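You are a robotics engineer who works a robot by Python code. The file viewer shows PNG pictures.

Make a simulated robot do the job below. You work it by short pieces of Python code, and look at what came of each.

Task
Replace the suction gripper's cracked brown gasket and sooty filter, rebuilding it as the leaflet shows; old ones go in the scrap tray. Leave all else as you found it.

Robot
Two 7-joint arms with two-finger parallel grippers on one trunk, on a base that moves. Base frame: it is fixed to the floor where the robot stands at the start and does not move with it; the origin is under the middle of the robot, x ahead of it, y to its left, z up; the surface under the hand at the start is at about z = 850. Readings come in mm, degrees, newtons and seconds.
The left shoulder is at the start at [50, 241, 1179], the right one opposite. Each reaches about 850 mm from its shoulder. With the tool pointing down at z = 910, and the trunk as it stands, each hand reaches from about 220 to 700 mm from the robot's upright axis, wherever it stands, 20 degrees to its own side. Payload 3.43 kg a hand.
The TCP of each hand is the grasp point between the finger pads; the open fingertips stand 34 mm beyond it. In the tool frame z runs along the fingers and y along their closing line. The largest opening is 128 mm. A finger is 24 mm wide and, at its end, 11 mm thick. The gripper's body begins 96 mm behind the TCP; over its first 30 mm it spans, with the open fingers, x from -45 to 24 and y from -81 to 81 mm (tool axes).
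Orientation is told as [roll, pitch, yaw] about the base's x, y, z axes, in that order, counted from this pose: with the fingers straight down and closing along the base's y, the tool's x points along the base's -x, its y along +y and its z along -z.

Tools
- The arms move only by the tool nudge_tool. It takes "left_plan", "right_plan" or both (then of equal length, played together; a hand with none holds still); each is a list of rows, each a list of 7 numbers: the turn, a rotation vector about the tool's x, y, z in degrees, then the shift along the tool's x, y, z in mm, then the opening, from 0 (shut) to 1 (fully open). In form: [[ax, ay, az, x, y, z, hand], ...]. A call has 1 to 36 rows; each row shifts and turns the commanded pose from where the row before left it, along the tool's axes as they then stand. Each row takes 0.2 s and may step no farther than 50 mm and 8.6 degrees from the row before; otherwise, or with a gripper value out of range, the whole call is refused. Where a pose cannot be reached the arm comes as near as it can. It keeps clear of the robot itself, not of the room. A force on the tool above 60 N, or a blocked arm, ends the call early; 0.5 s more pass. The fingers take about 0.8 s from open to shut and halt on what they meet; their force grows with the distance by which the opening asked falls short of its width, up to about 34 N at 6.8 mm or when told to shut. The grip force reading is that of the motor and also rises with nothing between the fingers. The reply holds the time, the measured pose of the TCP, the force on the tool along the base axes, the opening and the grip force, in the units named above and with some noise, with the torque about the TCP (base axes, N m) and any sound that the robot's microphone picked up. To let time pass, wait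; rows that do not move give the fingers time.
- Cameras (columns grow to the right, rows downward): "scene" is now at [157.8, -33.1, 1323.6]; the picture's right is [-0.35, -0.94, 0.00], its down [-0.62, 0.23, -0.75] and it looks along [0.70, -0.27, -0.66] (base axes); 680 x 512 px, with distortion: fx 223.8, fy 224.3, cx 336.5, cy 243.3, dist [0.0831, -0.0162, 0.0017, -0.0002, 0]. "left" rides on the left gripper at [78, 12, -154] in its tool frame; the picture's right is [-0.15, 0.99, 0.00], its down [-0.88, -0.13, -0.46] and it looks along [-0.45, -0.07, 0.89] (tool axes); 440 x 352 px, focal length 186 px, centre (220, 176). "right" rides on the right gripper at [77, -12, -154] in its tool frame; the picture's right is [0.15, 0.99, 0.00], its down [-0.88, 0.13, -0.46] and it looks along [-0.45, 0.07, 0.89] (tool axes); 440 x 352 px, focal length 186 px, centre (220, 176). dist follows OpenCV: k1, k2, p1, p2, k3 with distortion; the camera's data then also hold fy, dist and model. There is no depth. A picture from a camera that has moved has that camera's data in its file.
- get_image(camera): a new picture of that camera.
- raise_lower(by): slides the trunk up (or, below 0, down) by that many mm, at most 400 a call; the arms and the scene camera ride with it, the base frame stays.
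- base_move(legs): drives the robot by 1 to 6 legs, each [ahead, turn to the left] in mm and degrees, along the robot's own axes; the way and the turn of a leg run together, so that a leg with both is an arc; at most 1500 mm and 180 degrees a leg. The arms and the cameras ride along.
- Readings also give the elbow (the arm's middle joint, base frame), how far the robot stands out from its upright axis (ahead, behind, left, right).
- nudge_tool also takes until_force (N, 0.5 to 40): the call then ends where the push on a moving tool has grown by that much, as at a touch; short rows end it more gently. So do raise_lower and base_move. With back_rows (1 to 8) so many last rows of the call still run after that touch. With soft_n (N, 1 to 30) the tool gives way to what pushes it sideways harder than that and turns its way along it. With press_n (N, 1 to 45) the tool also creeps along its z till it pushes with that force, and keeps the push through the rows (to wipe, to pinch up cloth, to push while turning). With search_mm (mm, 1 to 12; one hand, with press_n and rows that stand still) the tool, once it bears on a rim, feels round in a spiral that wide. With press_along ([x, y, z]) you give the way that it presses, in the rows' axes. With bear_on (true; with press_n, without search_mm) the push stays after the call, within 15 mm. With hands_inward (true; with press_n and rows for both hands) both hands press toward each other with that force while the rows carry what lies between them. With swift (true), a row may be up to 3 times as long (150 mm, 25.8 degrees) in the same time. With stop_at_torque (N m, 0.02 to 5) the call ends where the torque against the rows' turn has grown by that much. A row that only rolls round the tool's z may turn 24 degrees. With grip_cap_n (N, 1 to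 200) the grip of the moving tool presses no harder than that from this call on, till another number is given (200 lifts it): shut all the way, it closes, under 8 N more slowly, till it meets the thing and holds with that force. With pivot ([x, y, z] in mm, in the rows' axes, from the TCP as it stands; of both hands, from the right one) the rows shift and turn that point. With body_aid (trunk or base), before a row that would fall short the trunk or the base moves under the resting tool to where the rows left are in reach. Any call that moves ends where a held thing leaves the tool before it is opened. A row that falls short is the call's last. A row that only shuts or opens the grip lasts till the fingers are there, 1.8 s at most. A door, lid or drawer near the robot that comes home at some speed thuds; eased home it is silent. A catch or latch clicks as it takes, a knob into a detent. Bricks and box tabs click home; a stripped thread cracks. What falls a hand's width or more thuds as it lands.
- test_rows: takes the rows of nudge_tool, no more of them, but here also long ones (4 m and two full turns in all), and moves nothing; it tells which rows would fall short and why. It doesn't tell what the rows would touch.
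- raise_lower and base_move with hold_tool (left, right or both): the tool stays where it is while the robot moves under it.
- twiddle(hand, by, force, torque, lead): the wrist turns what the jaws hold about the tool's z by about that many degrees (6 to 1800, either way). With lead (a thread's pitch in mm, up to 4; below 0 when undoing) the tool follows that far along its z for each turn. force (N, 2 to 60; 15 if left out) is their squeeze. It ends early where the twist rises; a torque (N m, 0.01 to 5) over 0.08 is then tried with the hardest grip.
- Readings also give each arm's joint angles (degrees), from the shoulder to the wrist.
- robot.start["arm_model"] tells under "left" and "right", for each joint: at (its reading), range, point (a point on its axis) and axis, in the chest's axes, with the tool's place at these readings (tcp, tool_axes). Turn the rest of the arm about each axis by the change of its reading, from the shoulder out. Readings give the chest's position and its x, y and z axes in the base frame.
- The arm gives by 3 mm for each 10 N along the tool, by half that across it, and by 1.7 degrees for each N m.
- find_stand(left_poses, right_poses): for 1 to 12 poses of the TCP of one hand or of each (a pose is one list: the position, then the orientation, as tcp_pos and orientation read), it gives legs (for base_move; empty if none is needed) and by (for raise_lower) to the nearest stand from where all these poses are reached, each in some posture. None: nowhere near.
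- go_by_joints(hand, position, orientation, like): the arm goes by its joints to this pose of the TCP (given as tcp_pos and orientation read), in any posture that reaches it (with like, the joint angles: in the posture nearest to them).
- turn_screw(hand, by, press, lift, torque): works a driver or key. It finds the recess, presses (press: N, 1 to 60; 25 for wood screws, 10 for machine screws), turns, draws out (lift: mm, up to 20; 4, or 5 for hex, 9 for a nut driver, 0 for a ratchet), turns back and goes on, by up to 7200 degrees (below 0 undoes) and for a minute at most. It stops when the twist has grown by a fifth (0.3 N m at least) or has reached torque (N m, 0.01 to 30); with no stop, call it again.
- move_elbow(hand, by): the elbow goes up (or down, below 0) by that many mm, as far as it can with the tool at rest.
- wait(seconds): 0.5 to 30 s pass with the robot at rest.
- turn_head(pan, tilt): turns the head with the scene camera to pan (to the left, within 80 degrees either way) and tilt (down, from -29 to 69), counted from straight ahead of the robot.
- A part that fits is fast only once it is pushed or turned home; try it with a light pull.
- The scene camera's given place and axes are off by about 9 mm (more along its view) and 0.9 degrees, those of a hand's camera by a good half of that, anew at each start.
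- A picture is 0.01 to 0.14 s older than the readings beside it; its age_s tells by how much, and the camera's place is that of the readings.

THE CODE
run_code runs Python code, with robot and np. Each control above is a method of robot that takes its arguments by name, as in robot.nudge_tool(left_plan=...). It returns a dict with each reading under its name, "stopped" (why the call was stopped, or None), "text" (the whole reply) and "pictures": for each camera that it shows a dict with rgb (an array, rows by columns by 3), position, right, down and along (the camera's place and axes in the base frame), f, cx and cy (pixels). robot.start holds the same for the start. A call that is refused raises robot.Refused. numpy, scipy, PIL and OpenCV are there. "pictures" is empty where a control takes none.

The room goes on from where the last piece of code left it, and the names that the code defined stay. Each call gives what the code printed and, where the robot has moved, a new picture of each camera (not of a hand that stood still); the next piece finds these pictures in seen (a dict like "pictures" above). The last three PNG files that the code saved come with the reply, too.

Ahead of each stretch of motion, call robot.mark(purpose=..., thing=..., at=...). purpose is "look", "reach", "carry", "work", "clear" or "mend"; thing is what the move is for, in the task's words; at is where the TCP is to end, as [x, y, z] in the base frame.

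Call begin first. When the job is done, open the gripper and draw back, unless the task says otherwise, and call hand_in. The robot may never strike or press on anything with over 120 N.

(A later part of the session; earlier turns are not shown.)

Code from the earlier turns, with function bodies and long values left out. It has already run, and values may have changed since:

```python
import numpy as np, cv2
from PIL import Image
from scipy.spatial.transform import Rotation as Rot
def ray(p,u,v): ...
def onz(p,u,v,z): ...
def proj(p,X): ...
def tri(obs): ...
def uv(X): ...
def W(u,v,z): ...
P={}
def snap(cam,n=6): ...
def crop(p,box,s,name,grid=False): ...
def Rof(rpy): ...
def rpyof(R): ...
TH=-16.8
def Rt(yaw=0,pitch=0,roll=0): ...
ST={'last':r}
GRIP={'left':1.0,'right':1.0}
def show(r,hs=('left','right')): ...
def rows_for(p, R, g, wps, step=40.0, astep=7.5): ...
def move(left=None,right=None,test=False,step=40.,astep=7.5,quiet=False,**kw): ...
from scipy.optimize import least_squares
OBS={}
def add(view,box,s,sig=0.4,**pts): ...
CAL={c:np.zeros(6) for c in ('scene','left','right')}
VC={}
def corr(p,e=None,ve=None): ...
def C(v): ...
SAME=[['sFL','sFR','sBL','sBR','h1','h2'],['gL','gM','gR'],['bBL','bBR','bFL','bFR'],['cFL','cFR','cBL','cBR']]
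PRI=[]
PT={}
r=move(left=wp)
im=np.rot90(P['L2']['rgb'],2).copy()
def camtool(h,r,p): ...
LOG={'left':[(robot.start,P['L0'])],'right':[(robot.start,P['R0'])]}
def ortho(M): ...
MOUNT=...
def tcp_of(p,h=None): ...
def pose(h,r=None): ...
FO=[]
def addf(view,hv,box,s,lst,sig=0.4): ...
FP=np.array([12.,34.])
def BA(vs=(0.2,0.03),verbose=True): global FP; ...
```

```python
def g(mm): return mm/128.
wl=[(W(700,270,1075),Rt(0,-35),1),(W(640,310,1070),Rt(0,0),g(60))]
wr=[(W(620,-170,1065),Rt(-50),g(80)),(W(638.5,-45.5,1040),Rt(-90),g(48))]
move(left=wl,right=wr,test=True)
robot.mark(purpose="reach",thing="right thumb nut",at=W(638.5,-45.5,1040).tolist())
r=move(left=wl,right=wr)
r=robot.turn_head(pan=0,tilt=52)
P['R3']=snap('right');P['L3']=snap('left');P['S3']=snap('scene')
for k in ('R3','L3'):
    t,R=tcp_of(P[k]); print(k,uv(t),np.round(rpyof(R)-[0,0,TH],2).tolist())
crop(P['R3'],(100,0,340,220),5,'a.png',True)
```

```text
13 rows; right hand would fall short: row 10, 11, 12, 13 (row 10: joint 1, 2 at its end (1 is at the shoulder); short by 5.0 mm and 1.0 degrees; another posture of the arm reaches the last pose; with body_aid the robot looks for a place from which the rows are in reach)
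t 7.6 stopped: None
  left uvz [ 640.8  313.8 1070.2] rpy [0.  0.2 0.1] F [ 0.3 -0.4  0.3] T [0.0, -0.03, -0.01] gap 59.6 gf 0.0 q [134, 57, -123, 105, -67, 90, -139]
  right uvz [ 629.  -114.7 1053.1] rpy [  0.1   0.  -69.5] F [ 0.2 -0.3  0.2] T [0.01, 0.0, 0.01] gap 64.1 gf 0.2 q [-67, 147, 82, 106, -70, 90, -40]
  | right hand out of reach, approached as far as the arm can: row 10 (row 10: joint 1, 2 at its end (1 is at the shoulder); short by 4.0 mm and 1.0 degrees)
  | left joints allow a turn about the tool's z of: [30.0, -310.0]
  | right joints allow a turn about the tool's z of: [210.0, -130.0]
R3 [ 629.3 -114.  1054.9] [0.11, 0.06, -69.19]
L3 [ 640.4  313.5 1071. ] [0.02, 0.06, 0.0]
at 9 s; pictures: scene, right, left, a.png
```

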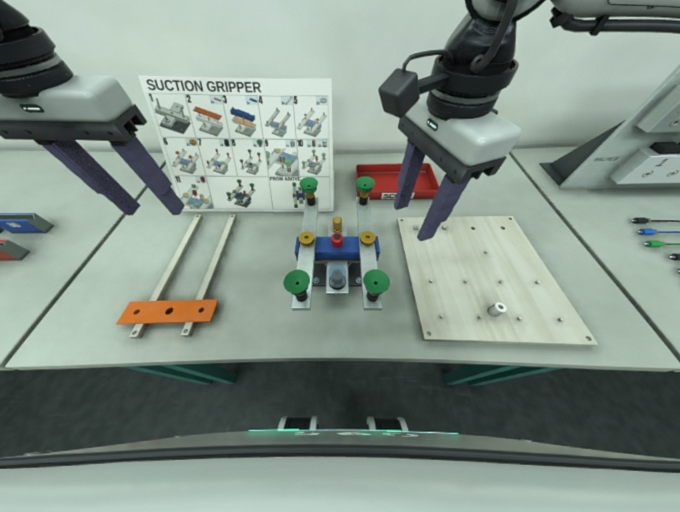

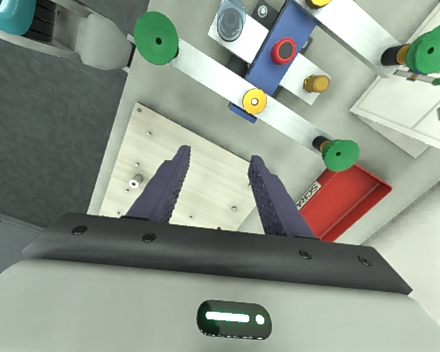

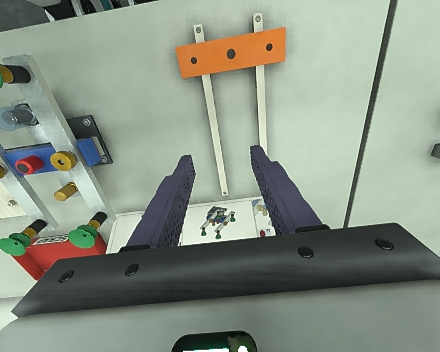

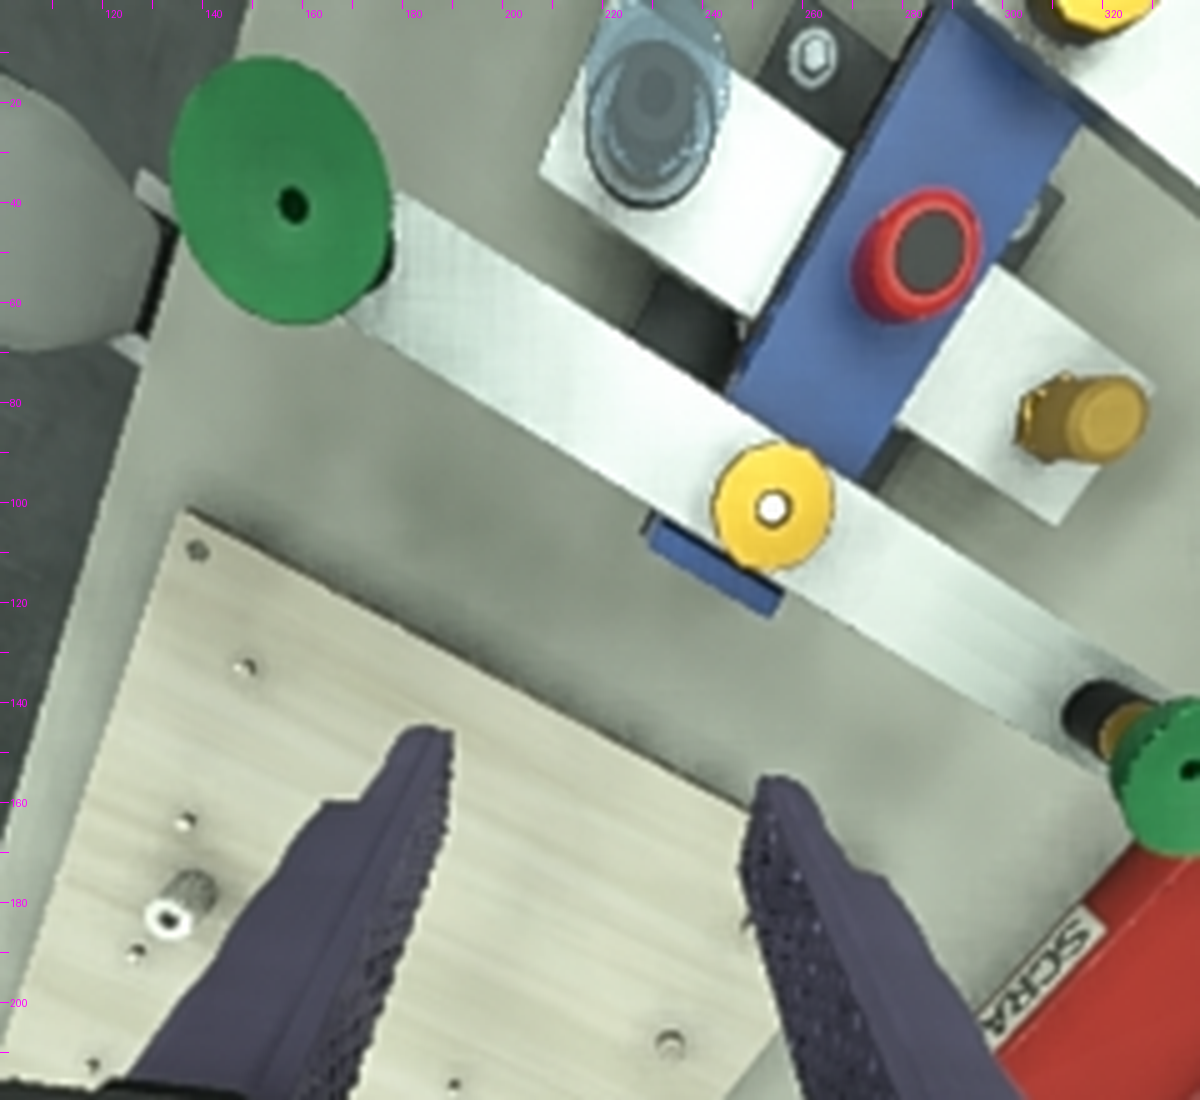

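```python
AM=robot.start['arm_model']
def FK(h,q,chest=None):
    m=AM[h]; T=np.eye(4); pts=[]
    for i in range(7):
        a=np.array(m['axis'][i]);a=a/np.linalg.norm(a); p=np.array(m['point'][i])
        pts.append((T@np.r_[p,1])[:3])
        Rm=Rot.from_rotvec(a*(q[i]-m['at'][i]),degrees=True).as_matrix(); Ti=np.eye(4);Ti[:3,:3]=Rm;Ti[:3,3]=p-Rm@p; T=T@Ti
    t=(T@np.r_[m['tcp'],1])[:3]; R=T[:3,:3]@ortho(np.array(m['tool_axes']).T)
    c=np.array(ST['last']['chest position']) if chest is None else chest; A=np.array(ST['last']['chest axes']).T
    return c+A@t,A@R,[c+A@p for p in pts]
def IK(h,p,R,q0,w=0.02):
    lo,hi=np.array(AM[h]['range']).T
    def f(q):
        t,Rr_,_=FK(h,q); return np.r_[t-p,3*Rot.from_matrix(R.T@Rr_).as_rotvec(degrees=True),w*(q-q0)]
    s=least_squares(f,np.clip(q0,lo+1,hi-1),bounds=(lo,hi)); return s.x,np.linalg.norm(s.fun[:6])
ST['last']=r
q=np.array(r['right_joint angles']); print(q,uv(FK('right',q)[0]))
q0=np.array([120,35,-100,105,-70,90,-30.])
for tgt,yaw in (((638.5,-45.5,1110),-90),((638.5,-45.5,985),-90),((638.5,74,985),-90),((743,-185,900),-90),((743,-255,900),-90),((670,-190,900),-90),((531,-285,910),0),((575,14,950),0)):
    qq,e=IK('right',W(*tgt),Rt(yaw),q0); print(tgt,qq,round(e,1),'elbow',uv(FK('right',qq)[2][3]))
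q1,e=IK('right',W(638.5,-45.5,1110),Rt(-90),q0)
for s in np.linspace(0,1,11):
    t,R,pts=FK('right',q+(q1-q)*s); print(round(s,1),uv(t),'tip',uv(t+34*R[:,2]),rpyof(R)-[0,0,TH],'elbow',uv(pts[3]))
```

```text
[-66.5 146.6  81.9 105.6 -69.9  89.6 -40. ] [ 628.6 -113.1 1054.6]
(638.5, -45.5, 1110) [120.   19.7 -97.9  92.  -61.8  91.8 -19.3] 0.0 elbow [ 522.7 -322.3 1326.9]
(638.5, -45.5, 985) [ 108.6   20.6 -104.7  100.   -74.    79.5  -14.5] 0.0 elbow [ 545.9 -327.3 1270. ]
(638.5, 74, 985) [ 106.8   -0.7 -102.7   81.4  -71.2   80.3  -11.5] 0.0 elbow [ 560.8 -213.  1265.3]
(743, -185, 900) [  98.    32.4 -110.6   82.6  -80.9   74.9  -42.3] 0.0 elbow [ 532.9 -386.4 1211.3]
(743, -255, 900) [  98.8   41.  -111.7   83.3  -81.3   75.1  -50.2] 0.0 elbow [ 506.9 -425.7 1210.4]
(670, -190, 900) [ 101.1   41.2 -112.6  102.8  -85.    73.4  -31. ] 0.0 elbow [ 504.8 -426.7 1219.9]
(531, -285, 910) [ 107.7   73.7 -117.3  134.1  -93.6   79.3 -120.5] 0.0 elbow [ 364.3 -528.6 1203.1]
(575, 14, 950) [ 102.    12.  -100.9  105.8  -80.8   78.9  -88.3] 0.0 elbow [ 564.2 -281.5 1240.6]
0.0 [ 628.6 -113.1 1054.6] tip [ 628.6 -113.  1020.6] [  0.1   0.1 -69.3] elbow [ 511.1 -390.4 1285. ]
0.1 [ 662.5 -244.8 1099.4] tip [ 665.9 -247.8 1065.7] [  5.8  -5.  -91. ] elbow [ 437.5 -447.  1326.5]
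0.2 [ 651.1 -356.7 1128.4] tip [ 656.1 -358.6 1094.8] [   9.1   -0.1 -110.8] elbow [ 359.1 -493.7 1324.3]
0.3 [ 624.  -425.1 1120.9] tip [ 630.3 -422.3 1087.6] [   5.9   10.2 -125.6] elbow [ 299.5 -526.8 1282.5]
0.4 [ 612.6 -437.1 1086.9] tip [ 619.9 -427.2 1055.2] [  -3.2   21.1 -135.2] elbow [ 277.  -543.9 1217.6]
0.5 [ 627.  -393.8 1054.8] tip [ 633.8 -376.6 1026.2] [ -14.5   29.8 -139. ] elbow [ 297.9 -543.4 1153.6]
0.6 [ 652.6 -309.6 1047.1] tip [ 656.1 -287.4 1021.6] [ -23.1   35.4 -135.5] elbow [ 354.7 -525.3 1114.4]
0.7 [ 666.1 -208.7 1063.9] tip [ 664.7 -185.5 1039.2] [ -24.5   36.9 -123.9] elbow [ 427.9 -491.  1115.6]
0.8 [ 657.9 -117.9 1087.1] tip [ 652.6  -98.4 1059.7] [ -18.8   31.8 -107.8] elbow [ 493.2 -443.4 1160. ]
0.9 [ 641.   -59.5 1100.6] tip [ 635.9  -48.2 1068.9] [-10.2  18.8 -94.6] elbow [ 528.9 -385.9 1237. ]
1.0 [ 638.5  -45.5 1110. ] tip [ 638.5  -45.5 1076. ] [  0.   0. -90.] elbow [ 522.7 -322.3 1326.9]
at 9 s; pictures: none, as the robot has not moved
```

```python
def tmove(**kw):
    t=move(test=True,**{k:v for k,v in kw.items() if k in('left','right','step','astep')})
    if 'every row is in reach' not in t['text']: raise RuntimeError('not in reach')
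    return move(**kw)
robot.mark(purpose="mend",thing="right arm posture",at=W(638.5,-45.5,1100).tolist())
r=tmove(right=[(W(610,-260,1100),Rt(-80),g(48))])
q1,e=IK('right',W(638.5,-45.5,1100),Rt(-90),q0)
try:
    r=robot.go_by_joints(hand='right',position=W(638.5,-45.5,1100).tolist(),orientation=[0,0,-90+TH],like=q1.tolist()); ST['last']=r; show(r)
except robot.Refused as e: print('refused',e)
```

```text
4 rows; every row is in reach
t 10.1 stopped: None
  right uvz [ 607.9 -257.5 1099.5] rpy [  0.3   0.1 -79.9] F [-1.1 -0.2  0.8] T [0.01, 0.0, -0.02] gap 47.9 gf 0.2 q [-44, 126, 64, 111, -62, 93, -49]
  | right joints allow a turn about the tool's z of: [240.0, -120.0]
t 16.0 stopped: None
  left uvz [ 641.   314.2 1070. ] rpy [0.  0.1 0.1] F [-0.4  1.  -0.9] T [-0.03, -0.03, 0.03] gap 59.6 gf 0.0 q [134, 57, -123, 105, -67, 90, -139]
  right uvz [ 638.4  -45.6 1100.1] rpy [  0.3  -0.1 -90.1] F [-0.1 -0.1  0.3] T [-0.01, -0.03, -0.01] gap 47.9 gf 0.1 q [118, 20, -96, 93, -64, 92, -18]
at 16 s; pictures: scene, right
```

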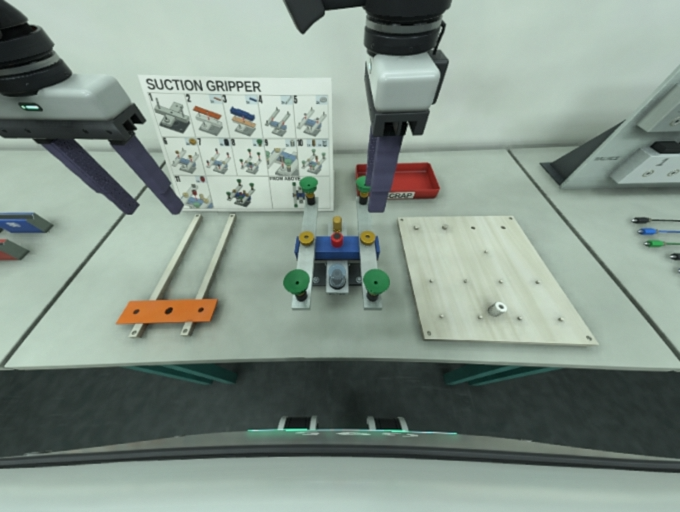

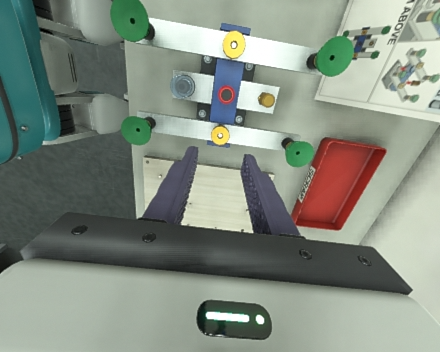

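```python
P['R4']=snap('right');P['S4']=snap('scene')
t,R=tcp_of(P['R4']); print(uv(t),np.round(rpyof(R)-[0,0,TH],2).tolist())
crop(P['R4'],(100,0,370,180),5,'a.png',True)
crop(P['L3'],(0,45,130,265),6,'b.png',True)
crop(P['S4'],(275,170,400,320),8,'c.png',True)
```

```text
[ 639.1  -45.  1100.1] [0.17, -0.06, -89.97]
at 16 s; pictures: a.png, b.png, c.png
```

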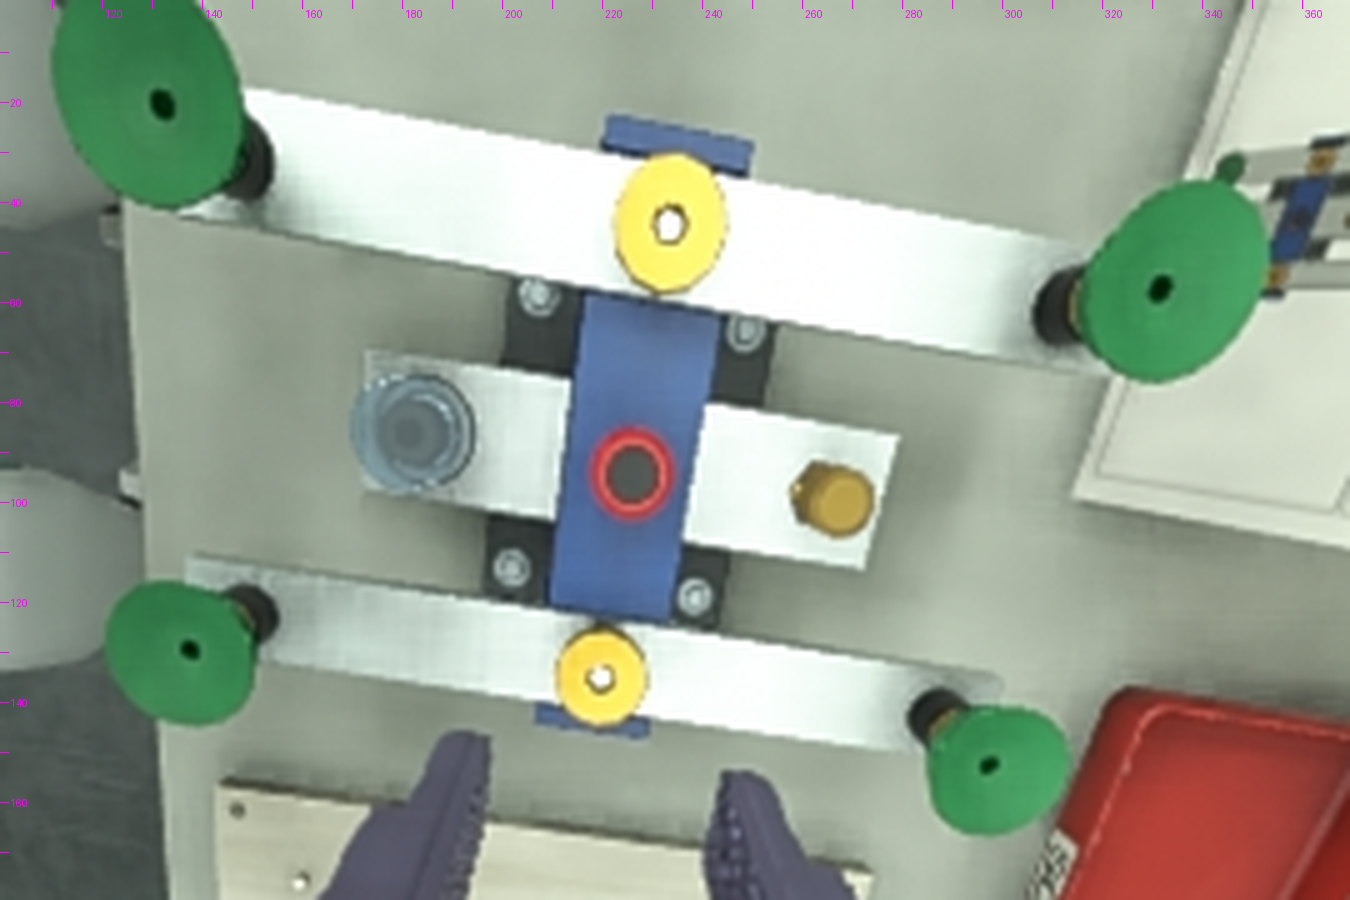

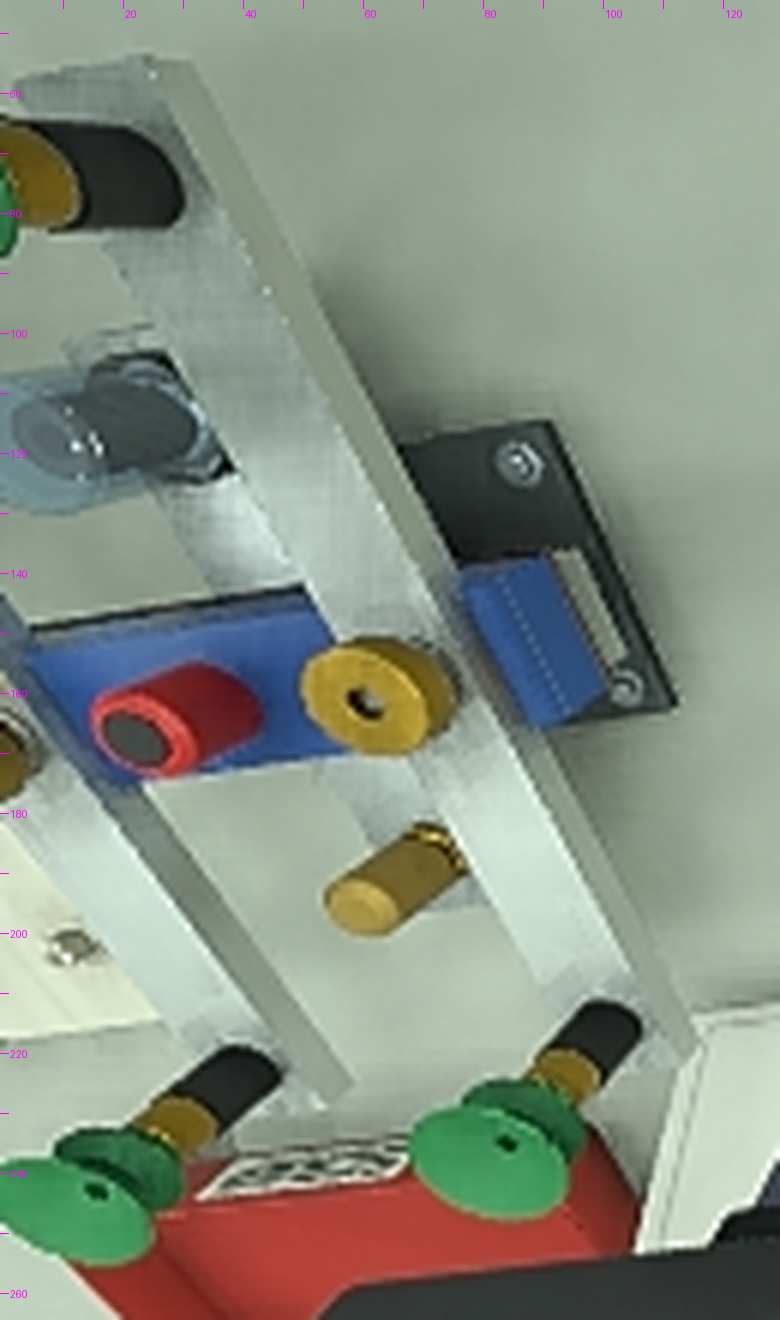

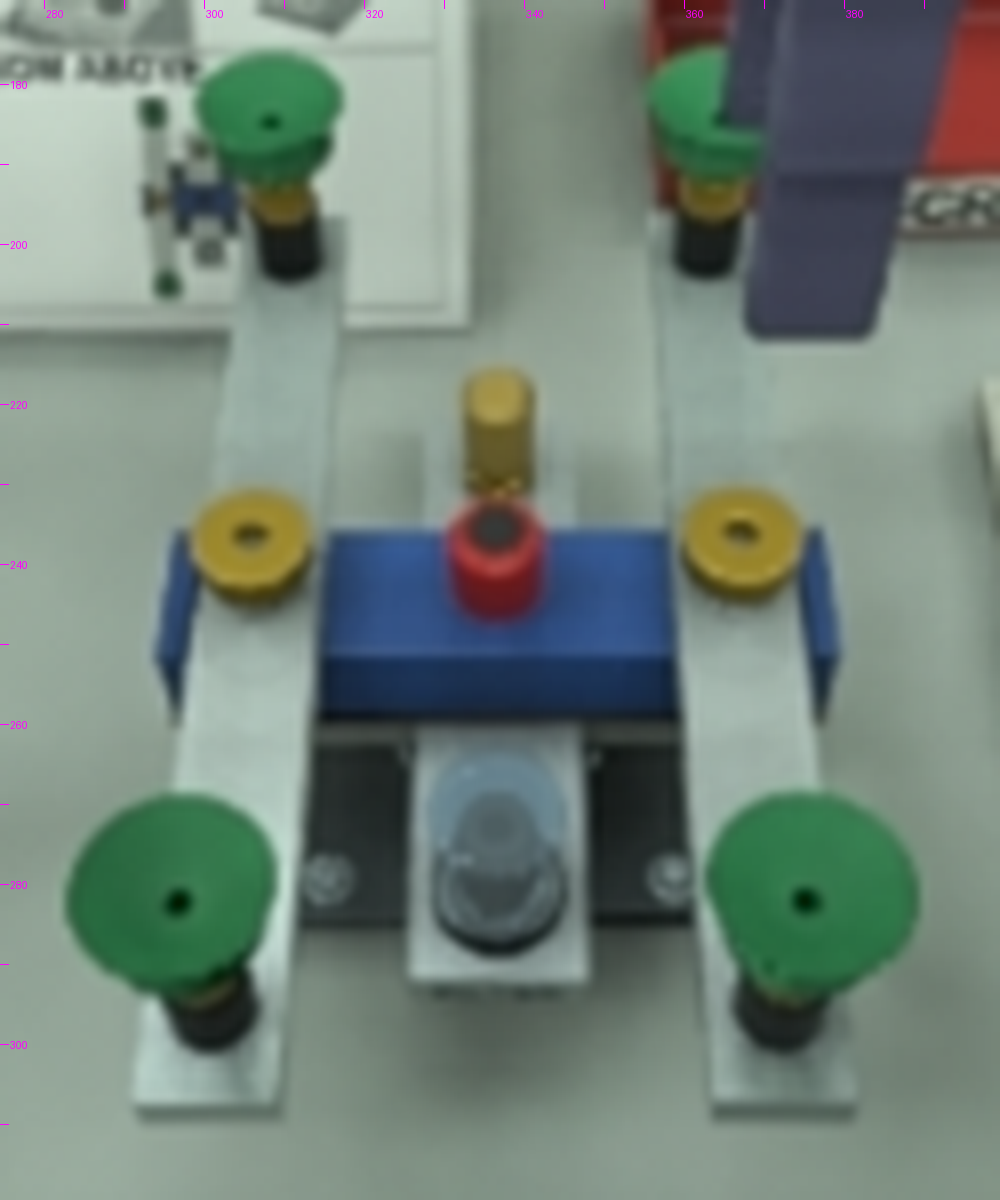

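```python
add('R3',(100,0),5,cFR=(293,205),cBR=(1190,769),nR=(773,508),red=(930,250),sFL=(198,550),fil=(168,919),kFL=(812,58))
add('R4',(100,0),5,cFL=(162,104),cBL=(1160,287),cFR=(190,650),cBR=(989,765),nL=(670,224),nR=(601,677),red=(633,474),kFL=(539,296),kBL=(745,329),kFR=(511,567),kBR=(694,597),sFL=(237,810))
add('L3',(0,45),6,nL=(366,702),red=(135,739),cBL=(507,1143),cBR=(96,1191),kFL=(521,463),kBL=(625,688))
add('S4',(275,170),8,cFL=(178,902),cFR=(806,900),cBL=(271,121),nL=(252,535),nR=(741,531),red=(496,524),kFL=(326,878),kFR=(673,877))
BA()
def T(*a):
    X,e=tri([(C(v),b[0]+x/s-0.5,b[1]+y/s-0.5) for v,b,s,x,y in a]); return uv(X),e
s4=('S4',(275,170),8);l3=('L3',(0,45),6);r4=('R4',(100,0),5);r3=('R3',(100,0),5)
print('barL FL top',T((*s4,133,1103),(*l3,150,57)))
print('barL FR top',T((*s4,279,1103),(*l3,15,82)))
print('barL FL bot',T((*s4,139,1120),(*l3,190,62)))
print('barR FL top',T((*s4,712,1102),(*r4,186,555)))
print('lipL front',T((*s4,155,655),(*r4,608,114),(*l3,478,567)))
print('lipL back',T((*s4,175,531),(*r4,754,142),(*l3,545,725)))
print('lipR front',T((*s4,841,655),(*r4,534,722),(*r3,647,546)))
print('lipR back',T((*s4,820,529),(*r4,647,739),(*r3,772,618)))
print('tongue FL',T((*s4,409,978),(*r4,366,350)))
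print('tongue FR',T((*s4,590,978),(*r4,363,489),(*r3,539,171)))
```

```text
rms 0.5373421321994389 bad [('S0', 'bBL', [-1.6, 0.2]), ('S0', 'bFR', [-0.3, -1.9])]
fingers [11. 34.] [-2.9 -1.1 -0.8 -0.4  0.6 -1.3 -0.   3.5  1.4  0.9  1.3 -0.3 -0.1  0.5 -0.5 -1.2  0.1 -0.3 -1.4 -1.9]
scene [-2.82, 0.58, 1.66, -1.48, -0.99, 0.28] [0.81, 0.89, 0.69, 0.09, 0.09, 0.07]
left [-2.11, -1.17, 10.31, -0.65, 0.2, 0.23] [0.44, 0.52, 0.72, 0.1, 0.08, 0.07]
right [-0.33, 1.12, 2.06, 0.02, 0.17, -0.04] [0.44, 0.51, 0.68, 0.1, 0.08, 0.07]
cFL [524.7  74.1 993.7] [0.4 0.3 0.8]
cFR [524.8 -46.1 993.6] [0.3 0.3 0.8]
cBR [754.9 -45.6 993.6] [0.5 0.5 0.8]
nL [639.5  74.3 960.8] [0.4 0.4 0.9]
nR [639.4 -45.6 961.2] [0.4 0.4 0.9]
red [639.7  14.5 962.9] [0.4 0.3 0.8]
sBL [ 774.2 -155.2  861.3] [1.1 0.8 0.9]
gL [534.3 404.4 865.3] [1.  1.1 1.2]
gM [534.1 344.4 865.2] [0.8 0.9 1.2]
gR [534.2 284.3 865.2] [0.8 0.7 1.2]
sFL [ 490.1 -155.4  861.4] [0.4 0.4 0.9]
sFR [ 490.  -424.3  861.3] [0.5 0.6 0.9]
fil [ 531.5 -284.8  889.2] [0.4 0.5 1. ]
bBL [792.5 389.8 862.5] [1.6 1.1 1.4]
bBR [792.4 299.6 862.5] [1.5 0.9 1.4]
bFL [496.3 389.4 862.4] [1.5 1.4 1.4]
bFR [495.3 298.9 862.4] [1.2 1.  1.4]
h2 [ 743.8 -394.4  861.3] [0.8 0.8 0.9]
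h1 [ 743.8 -324.9  861.3] [0.7 0.8 0.9]
kFR [601.  -33.4 855.6] [0.5 0.5 1.1]
sBR [ 774.1 -424.6  861.3] [0.8 0.9 0.9]
cBL [754.9  74.4 993.6] [0.5 0.4 0.8]
kFL [601.5  62.7 854.3] [0.5 0.5 1.2]
kBL [677.7  63.  855.4] [0.7 0.7 1.7]
barL FL top (array([505.2,  89.3, 941.4]), [[-0.1, 0.1], [-0.0, 0.2]])
barL FR top (array([505. ,  59. , 941.3]), [[-0.0, 0.1], [-0.0, 0.1]])
barL FL bot (array([505.1,  89.5, 932.4]), [[-0.0, 0.0], [-0.0, 0.1]])
barR FL top (array([504.7, -30.7, 942.5]), [[-0.0, 0.0], [0.0, 0.0]])
lipL front (array([618.5,  99.3, 938. ]), [[-0.1, 0.7], [-1.1, -0.4], [0.4, 1.8]])
lipL back (array([659. ,  98.4, 939.7]), [[0.0, -0.3], [-0.5, 0.2], [0.4, -0.0]])
lipR front (array([619.7, -70.8, 937. ]), [[-0.1, 0.0], [-0.0, 0.1], [0.0, 0.0]])
lipR back (array([660.1, -70.3, 936.8]), [[0.2, -0.2], [0.2, -0.3], [-0.4, -0.1]])
tongue FL (array([550.3,  35.3, 902.4]), [[0.2, -0.0], [-0.0, -0.2]])
tongue FR (array([550.5,  -7.3, 902.1]), [[-0.3, -0.1], [-0.1, -0.0], [-0.3, 0.5]])
at 16 s; pictures: none, as the robot has not moved
```

```python
from PIL import ImageDraw
def circ(u,v,z,d,n=48): return [W(u+d/2*np.cos(a),v+d/2*np.sin(a),z) for a in np.linspace(0,2*np.pi,n+1)]
def rect(u0,u1,v0,v1,z,n=8):
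    c=[(u0,v0),(u1,v0),(u1,v1),(u0,v1),(u0,v0)]
    return [W(a[0]+(b[0]-a[0])*s,a[1]+(b[1]-a[1])*s,z) for a,b in zip(c,c[1:]) for s in np.linspace(0,1,n)]
def over(v,center,half,s,curves=(),gamma=1.0):
    p=C(v); c=proj(p,center); hx,hy=(half,half) if np.isscalar(half) else half
    box=(int(c[0]-hx),int(c[1]-hy),int(c[0]-hx)+2*hx,int(c[1]-hy)+2*hy)
    a=p['rgb']
    if gamma!=1: a=(255*(p.get('rgbf',a)/255.)**gamma).astype(np.uint8)
    im=Image.fromarray(a).crop(box); im=im.resize((im.width*s,im.height*s),Image.LANCZOS); d=ImageDraw.Draw(im)
    cols=[(255,0,255),(0,255,255),(255,0,0),(0,0,255),(0,255,0),(255,255,0)]
    for i,cv in enumerate(curves):
        pts=[tuple((proj(p,X)-box[:2]+0.5)*s) for X in cv]; d.line(pts,fill=cols[i%6],width=1)
    d.text((3,3),f'{v} {box[:2]} x{s}',fill=(255,0,255))
    return im
def sheet(ims,name,cols=3):
    w=max(i.width for i in ims);h=max(i.height for i in ims); rows=(len(ims)+cols-1)//cols
    o=Image.new('RGB',(w*min(cols,len(ims)),h*rows))
    for k,i in enumerate(ims): o.paste(i,(w*(k%cols),h*(k//cols)))
    o.save(name)
def nutm(v): return [circ(639.5,v,961,30),circ(639.5,v,953,30),circ(639.5,v,944,24)]
sheet([over('L3',W(639.5,74.3,955),20,12),over('R1',W(639.5,-45.6,955),20,12),over('S0',W(639.5,74.3,955),12,20),
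       over('L3',W(639.5,74.3,955),20,12,nutm(74.3)),over('R1',W(639.5,-45.6,955),20,12,nutm(-45.6)),over('S0',W(639.5,74.3,955),12,20,nutm(74.3))],'a.png')
def bowl(): return [circ(571,14.3,902.5,36),circ(571,14.3,945,34),circ(571,14.3,935,20)]
sheet([over('L3',W(571,14.3,925),30,8),over('S4',W(571,14.3,925),20,12),over('R3',W(571,14.3,925),30,8),
       over('L3',W(571,14.3,925),30,8,bowl()),over('S4',W(571,14.3,925),20,12,bowl()),over('R3',W(571,14.3,925),30,8,bowl())],'b.png')
```

```text
at 16 s; pictures: a.png, b.png
```

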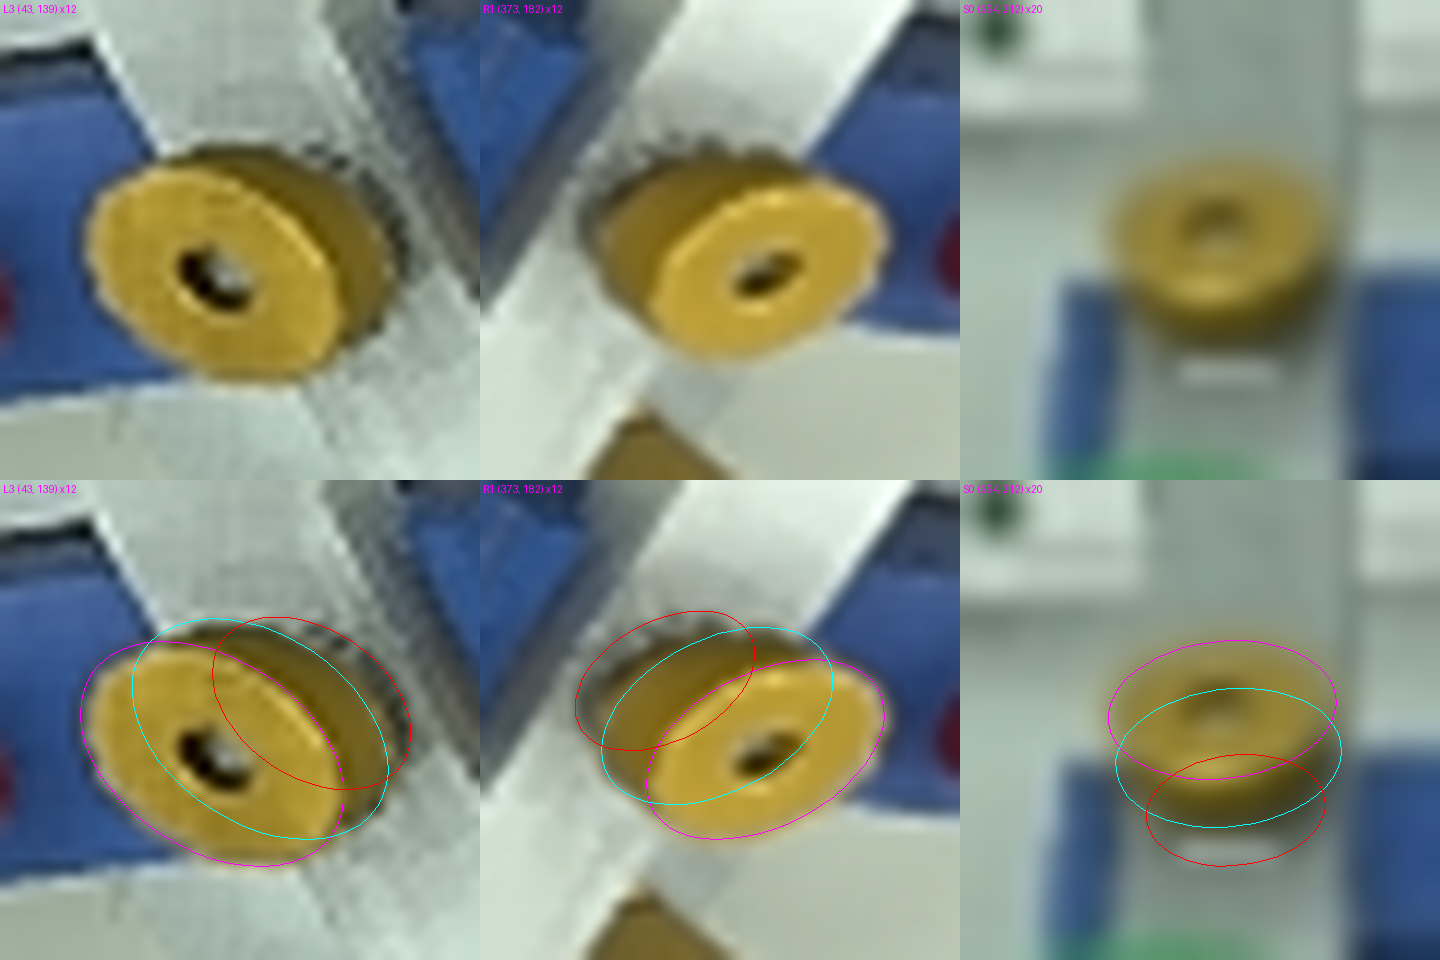

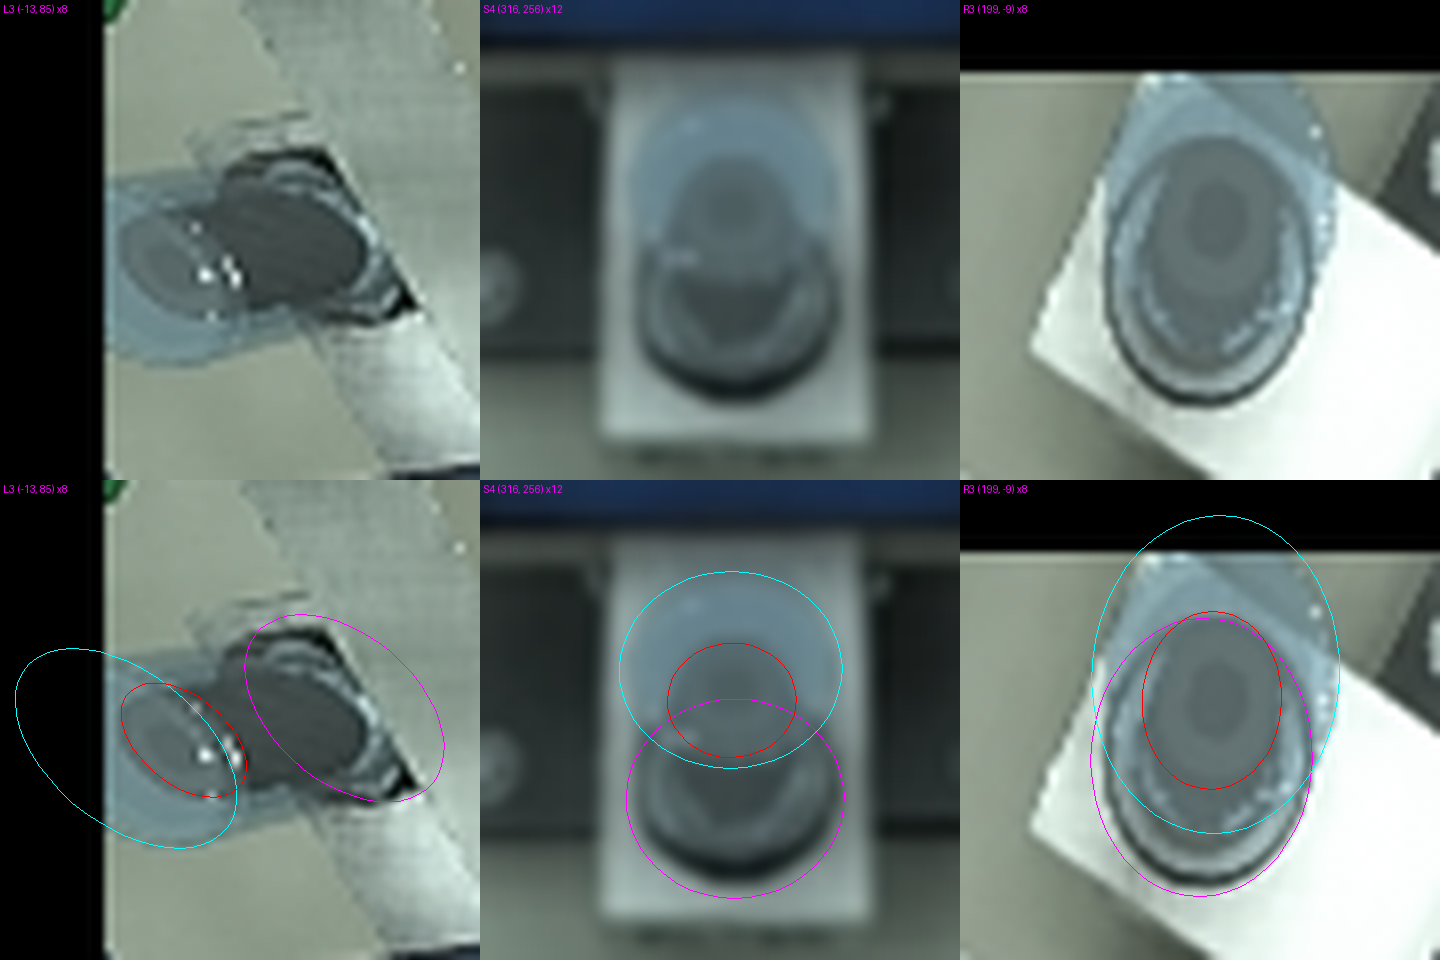

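```python
def where(h):
    t,R=pose(h); print('  cam-pose',h,uv(t),np.round(rpyof(R)-[0,0,TH],2).tolist()); return t,R
NR=(639.5,-45.6); NL=(639.5,74.3)
robot.mark(purpose="reach",thing="right thumb nut",at=W(*NR,982).tolist())
r=tmove(right=[(W(*NR,1002),Rt(-90),g(44)),(W(*NR,982),Rt(-90),g(44),12)])
where('right')
P['R5']=snap('right')
t,R=tcp_of(P['R5']); tt=uv(t)
sheet([over('R5',W(*NR,955),40,10,[circ(*NR,961,30),circ(tt[0],tt[1],961,8)])],'a.png')
```

```text
5 rows; every row is in reach
t 17.5 stopped: None
  right uvz [639.1 -46.6 980.3] rpy [  0.2  -0.2 -90.1] F [ 0.1 -0.5  0.2] T [0.02, 0.01, -0.01] gap 44.0 gf 0.1 q [108, 20, -104, 100, -75, 80, -14]
  | right joints allow a turn about the tool's z of: [210.0, -160.0]
  cam-pose right [638.9 -45.6 981.8] [0.09, -0.08, -90.12]
at 17 s; pictures: scene, right, a.png
```

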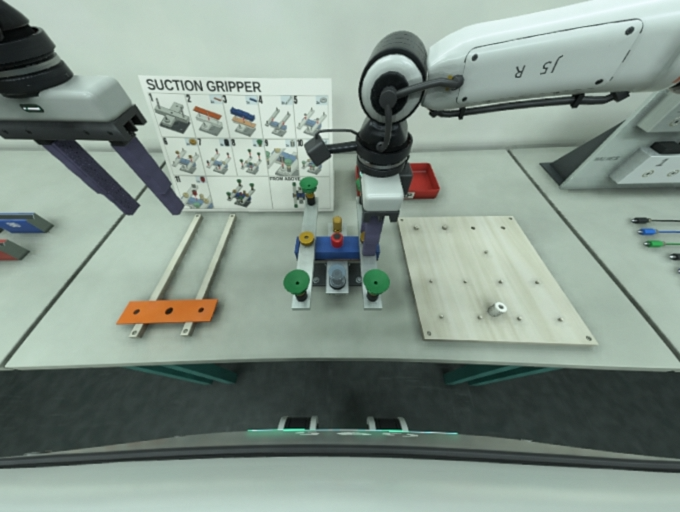

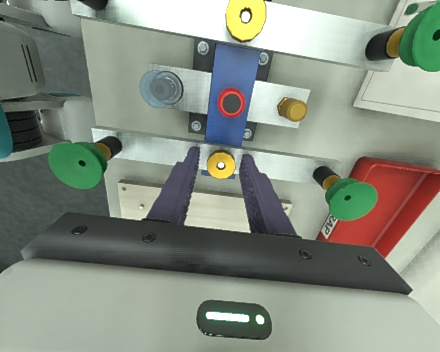

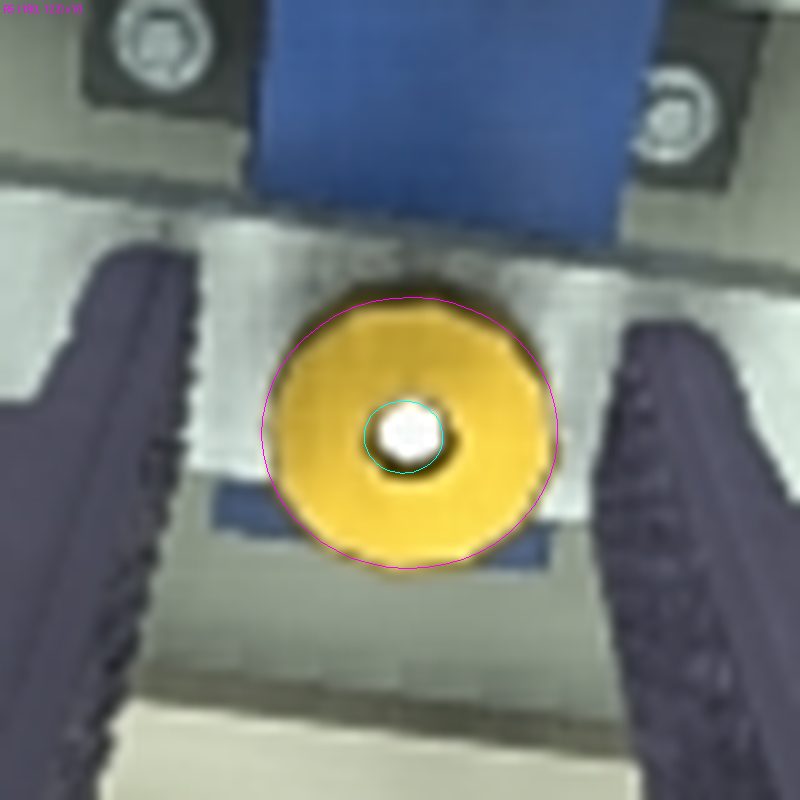

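```python
robot.mark(purpose="work",thing="right thumb nut",at=W(*NR,984).tolist())
r=move(right=[(W(NR[0]+0.1,NR[1],982),Rt(-90),g(36))])
r=robot.twiddle(hand='right',by=-720,force=20,torque=0.8,lead=-1.25); ST['last']=r; show(r,['right'])
GRIP['right']=g(r['right_finger_gap'])
where('right')
P['R6']=snap('right');P['L6']=snap('left');P['S6']=snap('scene')
t,R=tcp_of(P['R6']); tt=uv(t)
sheet([over('R6',W(*NR,955),30,8,[circ(*NR,961,30),circ(tt[0],tt[1],961,8)]),over('L6',W(*NR,955),30,8,[circ(*NR,961,30)]),over('S6',W(*NR,955),20,12,[circ(*NR,961,30)])],'a.png')
```

```text
t 18.2 stopped: None
  right uvz [639.2 -45.3 981.5] rpy [ -0.1   0.1 -90.2] F [-0.2  0.7  0.3] T [0.0, 0.0, 0.03] gap 35.9 gf 0.1 q [108, 21, -104, 100, -74, 80, -15]
  | right joints allow a turn about the tool's z of: [210.0, -160.0]
t 77.9 stopped: None
  right uvz [640.  -44.8 983.8] rpy [ -0.9   0.7 -89.9] F [ 0.3  0.1 -0.4] T [0.0, 0.02, -0.02] gap 45.0 gf 0.1 q [91, 22, -83, 99, -87, 96, -13]
  | fingers rolled: -720.0
  | strokes: 6
  cam-pose right [639.7 -46.  985. ] [-0.94, 0.65, -89.89]
at 78 s; pictures: scene, a.png
```

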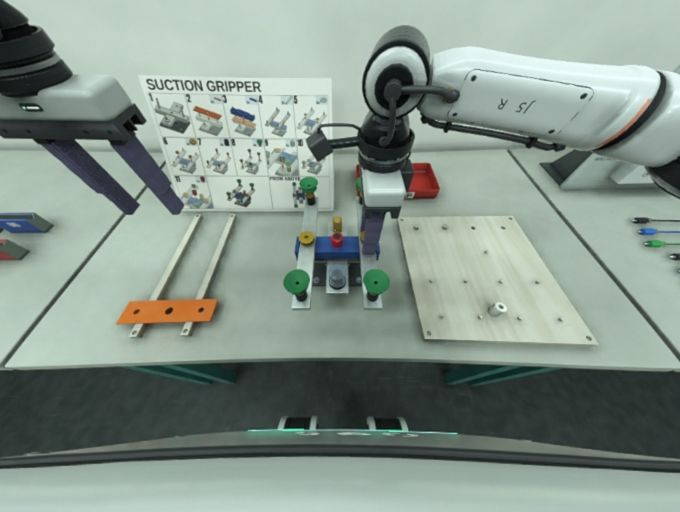

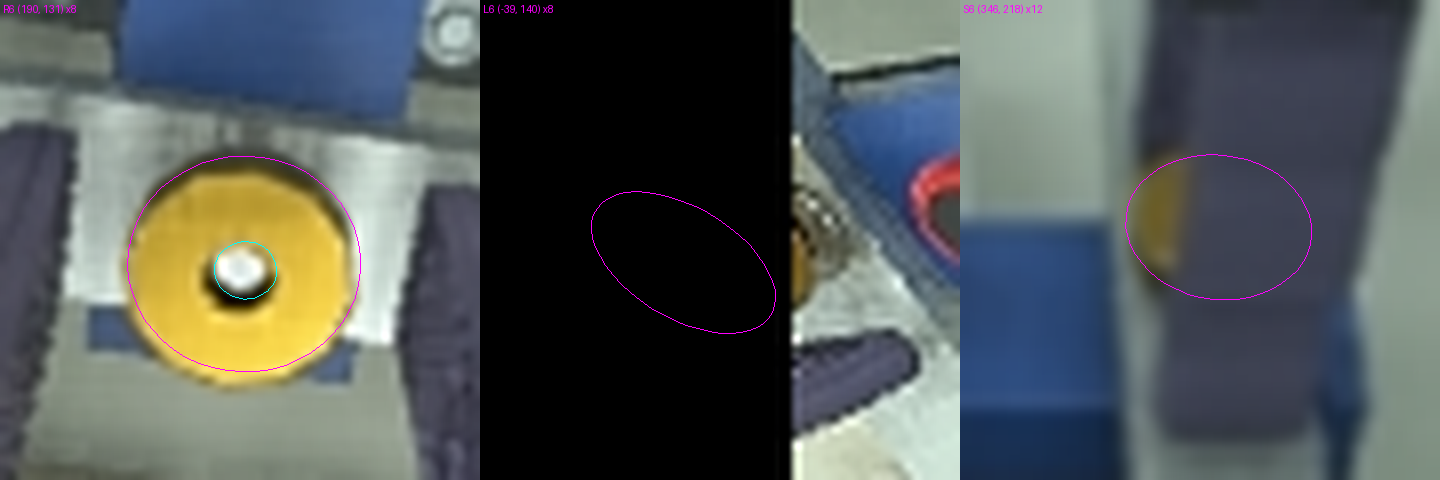

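```python
r=move(right=[(W(NR[0]-0.1,NR[1],984.5),Rt(-90),g(37))])
r=robot.twiddle(hand='right',by=-1800,force=15,lead=-1.25); ST['last']=r; show(r,['right'])
GRIP['right']=g(r['right_finger_gap'])
where('right')
P['R7']=snap('right');P['L7']=snap('left');P['S7']=snap('scene')
t,R=tcp_of(P['R7']); tt=uv(t)
sheet([over('R7',W(*NR,955),30,8,[circ(*NR,961,30),circ(tt[0],tt[1],961,8)]),over('L7',W(639,-10,955),30,8,[circ(*NR,961,30)]),over('S7',W(*NR,955),20,12,[circ(*NR,961,30)])],'a.png')
```

```text
t 78.6 stopped: None
  right uvz [639.4 -44.5 983.7] rpy [  0.2   0.1 -89.9] F [ 1.  -0.2  0.6] T [0.02, 0.0, -0.01] gap 37.1 gf 0.1 q [91, 22, -84, 100, -88, 96, -12]
  | right joints allow a turn about the tool's z of: [180.0, -160.0]
t 140.8 stopped: None
  right uvz [640.7 -44.7 986. ] rpy [ 0.2 -0.3 50. ] F [-0.3 -0.3  0.7] T [0.02, -0.01, -0.02] gap 45.4 gf 0.1 q [88, 21, -79, 100, -90, 100, -152]
  | fingers rolled: -860.0
  | strokes: 6
  cam-pose right [638.9 -45.  986.3] [0.36, -0.28, 49.99]
at 141 s; pictures: scene, right, a.png
```

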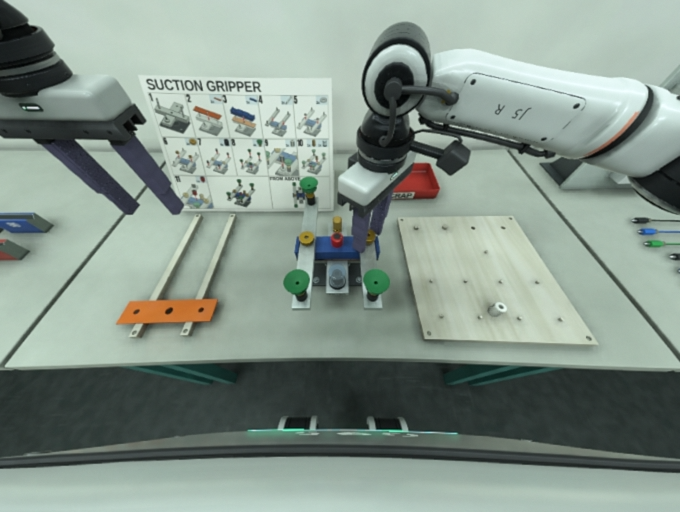

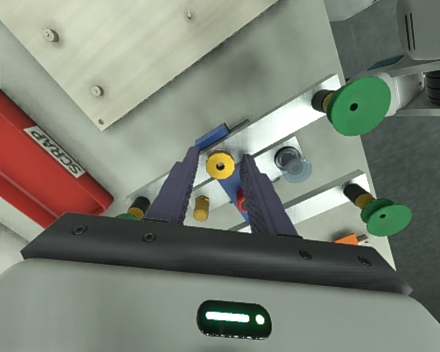

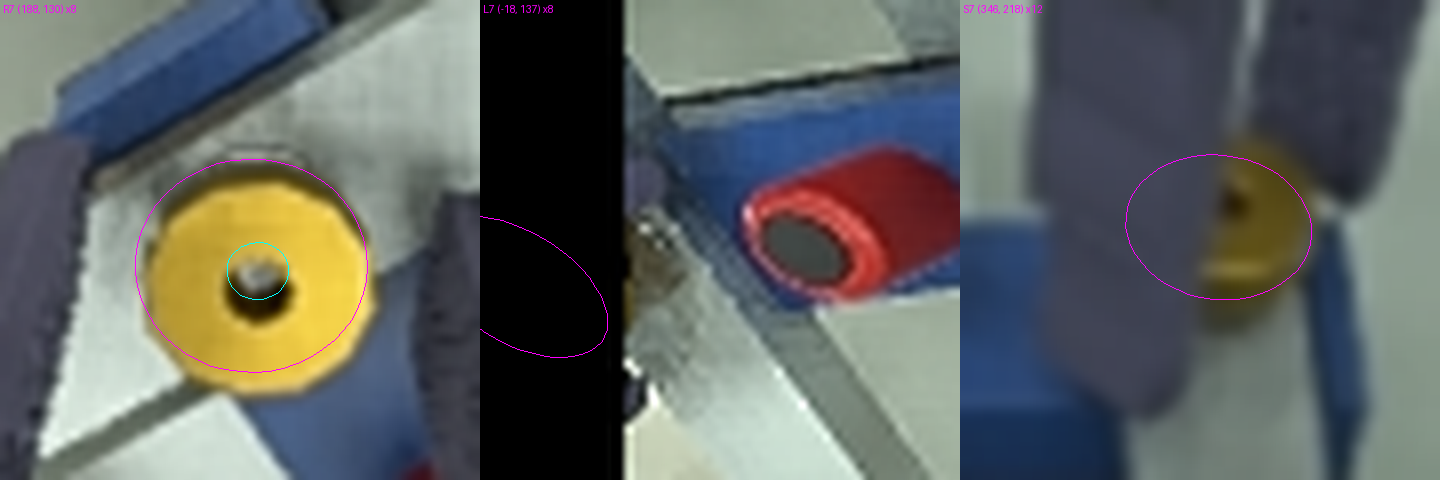

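```python
print(r['text'])
r=robot.twiddle(hand='right',by=-1800,force=15,lead=-1.25); ST['last']=r; show(r,['right'])
GRIP['right']=g(r['right_finger_gap'])
where('right')
def look(tag,center,curves=(),cams='RLS',half=30):
    ims=[]
    for c in cams:
        P[c+tag]=snap({'R':'right','L':'left','S':'scene'}[c])
        ims.append(over(c+tag,center,half if c!='S' else half*2//3,(240//half if c!='S' else 360//half),curves))
    return ims
sheet(look('8',W(*NR,960),[circ(*NR,961,30)],'RS'),'a.png')
```

```text
clock: 140.8
left_tcp_pos: [704.6, 113.8, 1069.3]
left_orientation: [0.0, 0.1, -16.7]
left_force: [0.1, 0.3, 0.0]
left_mean force: [-0.06, -0.07, -0.25]
left_wrist_torque: [0.01, -0.01, -0.02]
left_finger_gap: 59.6
left_gripper_force: 0.0
left_joint angles: [134.0, 56.9, -123.0, 104.7, -66.9, 89.9, -138.9]
left_elbow: [528.8, 355.9, 1294.3]
right_tcp_pos: [600.4, -228.0, 986.0]
right_orientation: [0.2, -0.3, 33.2]
right_force: [-0.3, -0.3, 0.7]
right_mean force: [-0.12, -0.02, -0.15]
right_wrist_torque: [0.02, -0.01, -0.02]
right_finger_gap: 45.4
right_gripper_force: 0.1
right_joint angles: [87.6, 21.4, -79.3, 99.7, -90.4, 99.6, -152.1]
right_elbow: [440.8, -479.1, 1170.4]
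trunk travel left (down, up): [-350.0, 51.0]
robot x, y, heading: [206.6, -57.1, -16.8]
stands out: [492.0, 280.0, 564.0, 395.0]
chest position: [205.9, -57.3, 1177.9]
chest axes: [[0.9568, -0.2907, 0.0], [0.2907, 0.9568, 0.0], [0.0, 0.0, 1.0]]
head pan, tilt: [0.0, 51.9]
fingers rolled: -860.0
strokes: 6
t 157.9 stopped: it has come off its thread and is still held
  right uvz [640.5 -46.6 991.3] rpy [ 0.2 -0.3 50.1] F [ 0.3  0.1 -1. ] T [-0.01, 0.04, 0.0] gap 29.2 gf 13.5 q [88, 21, -79, 100, -90, 100, -152]
  | fingers rolled: -180.0
  | strokes: 2
  | stopped: it has come off its thread and is still held
  cam-pose right [639.7 -46.2 992.1] [0.3, -0.3, 50.15]
at 158 s; pictures: scene, right, a.png
```

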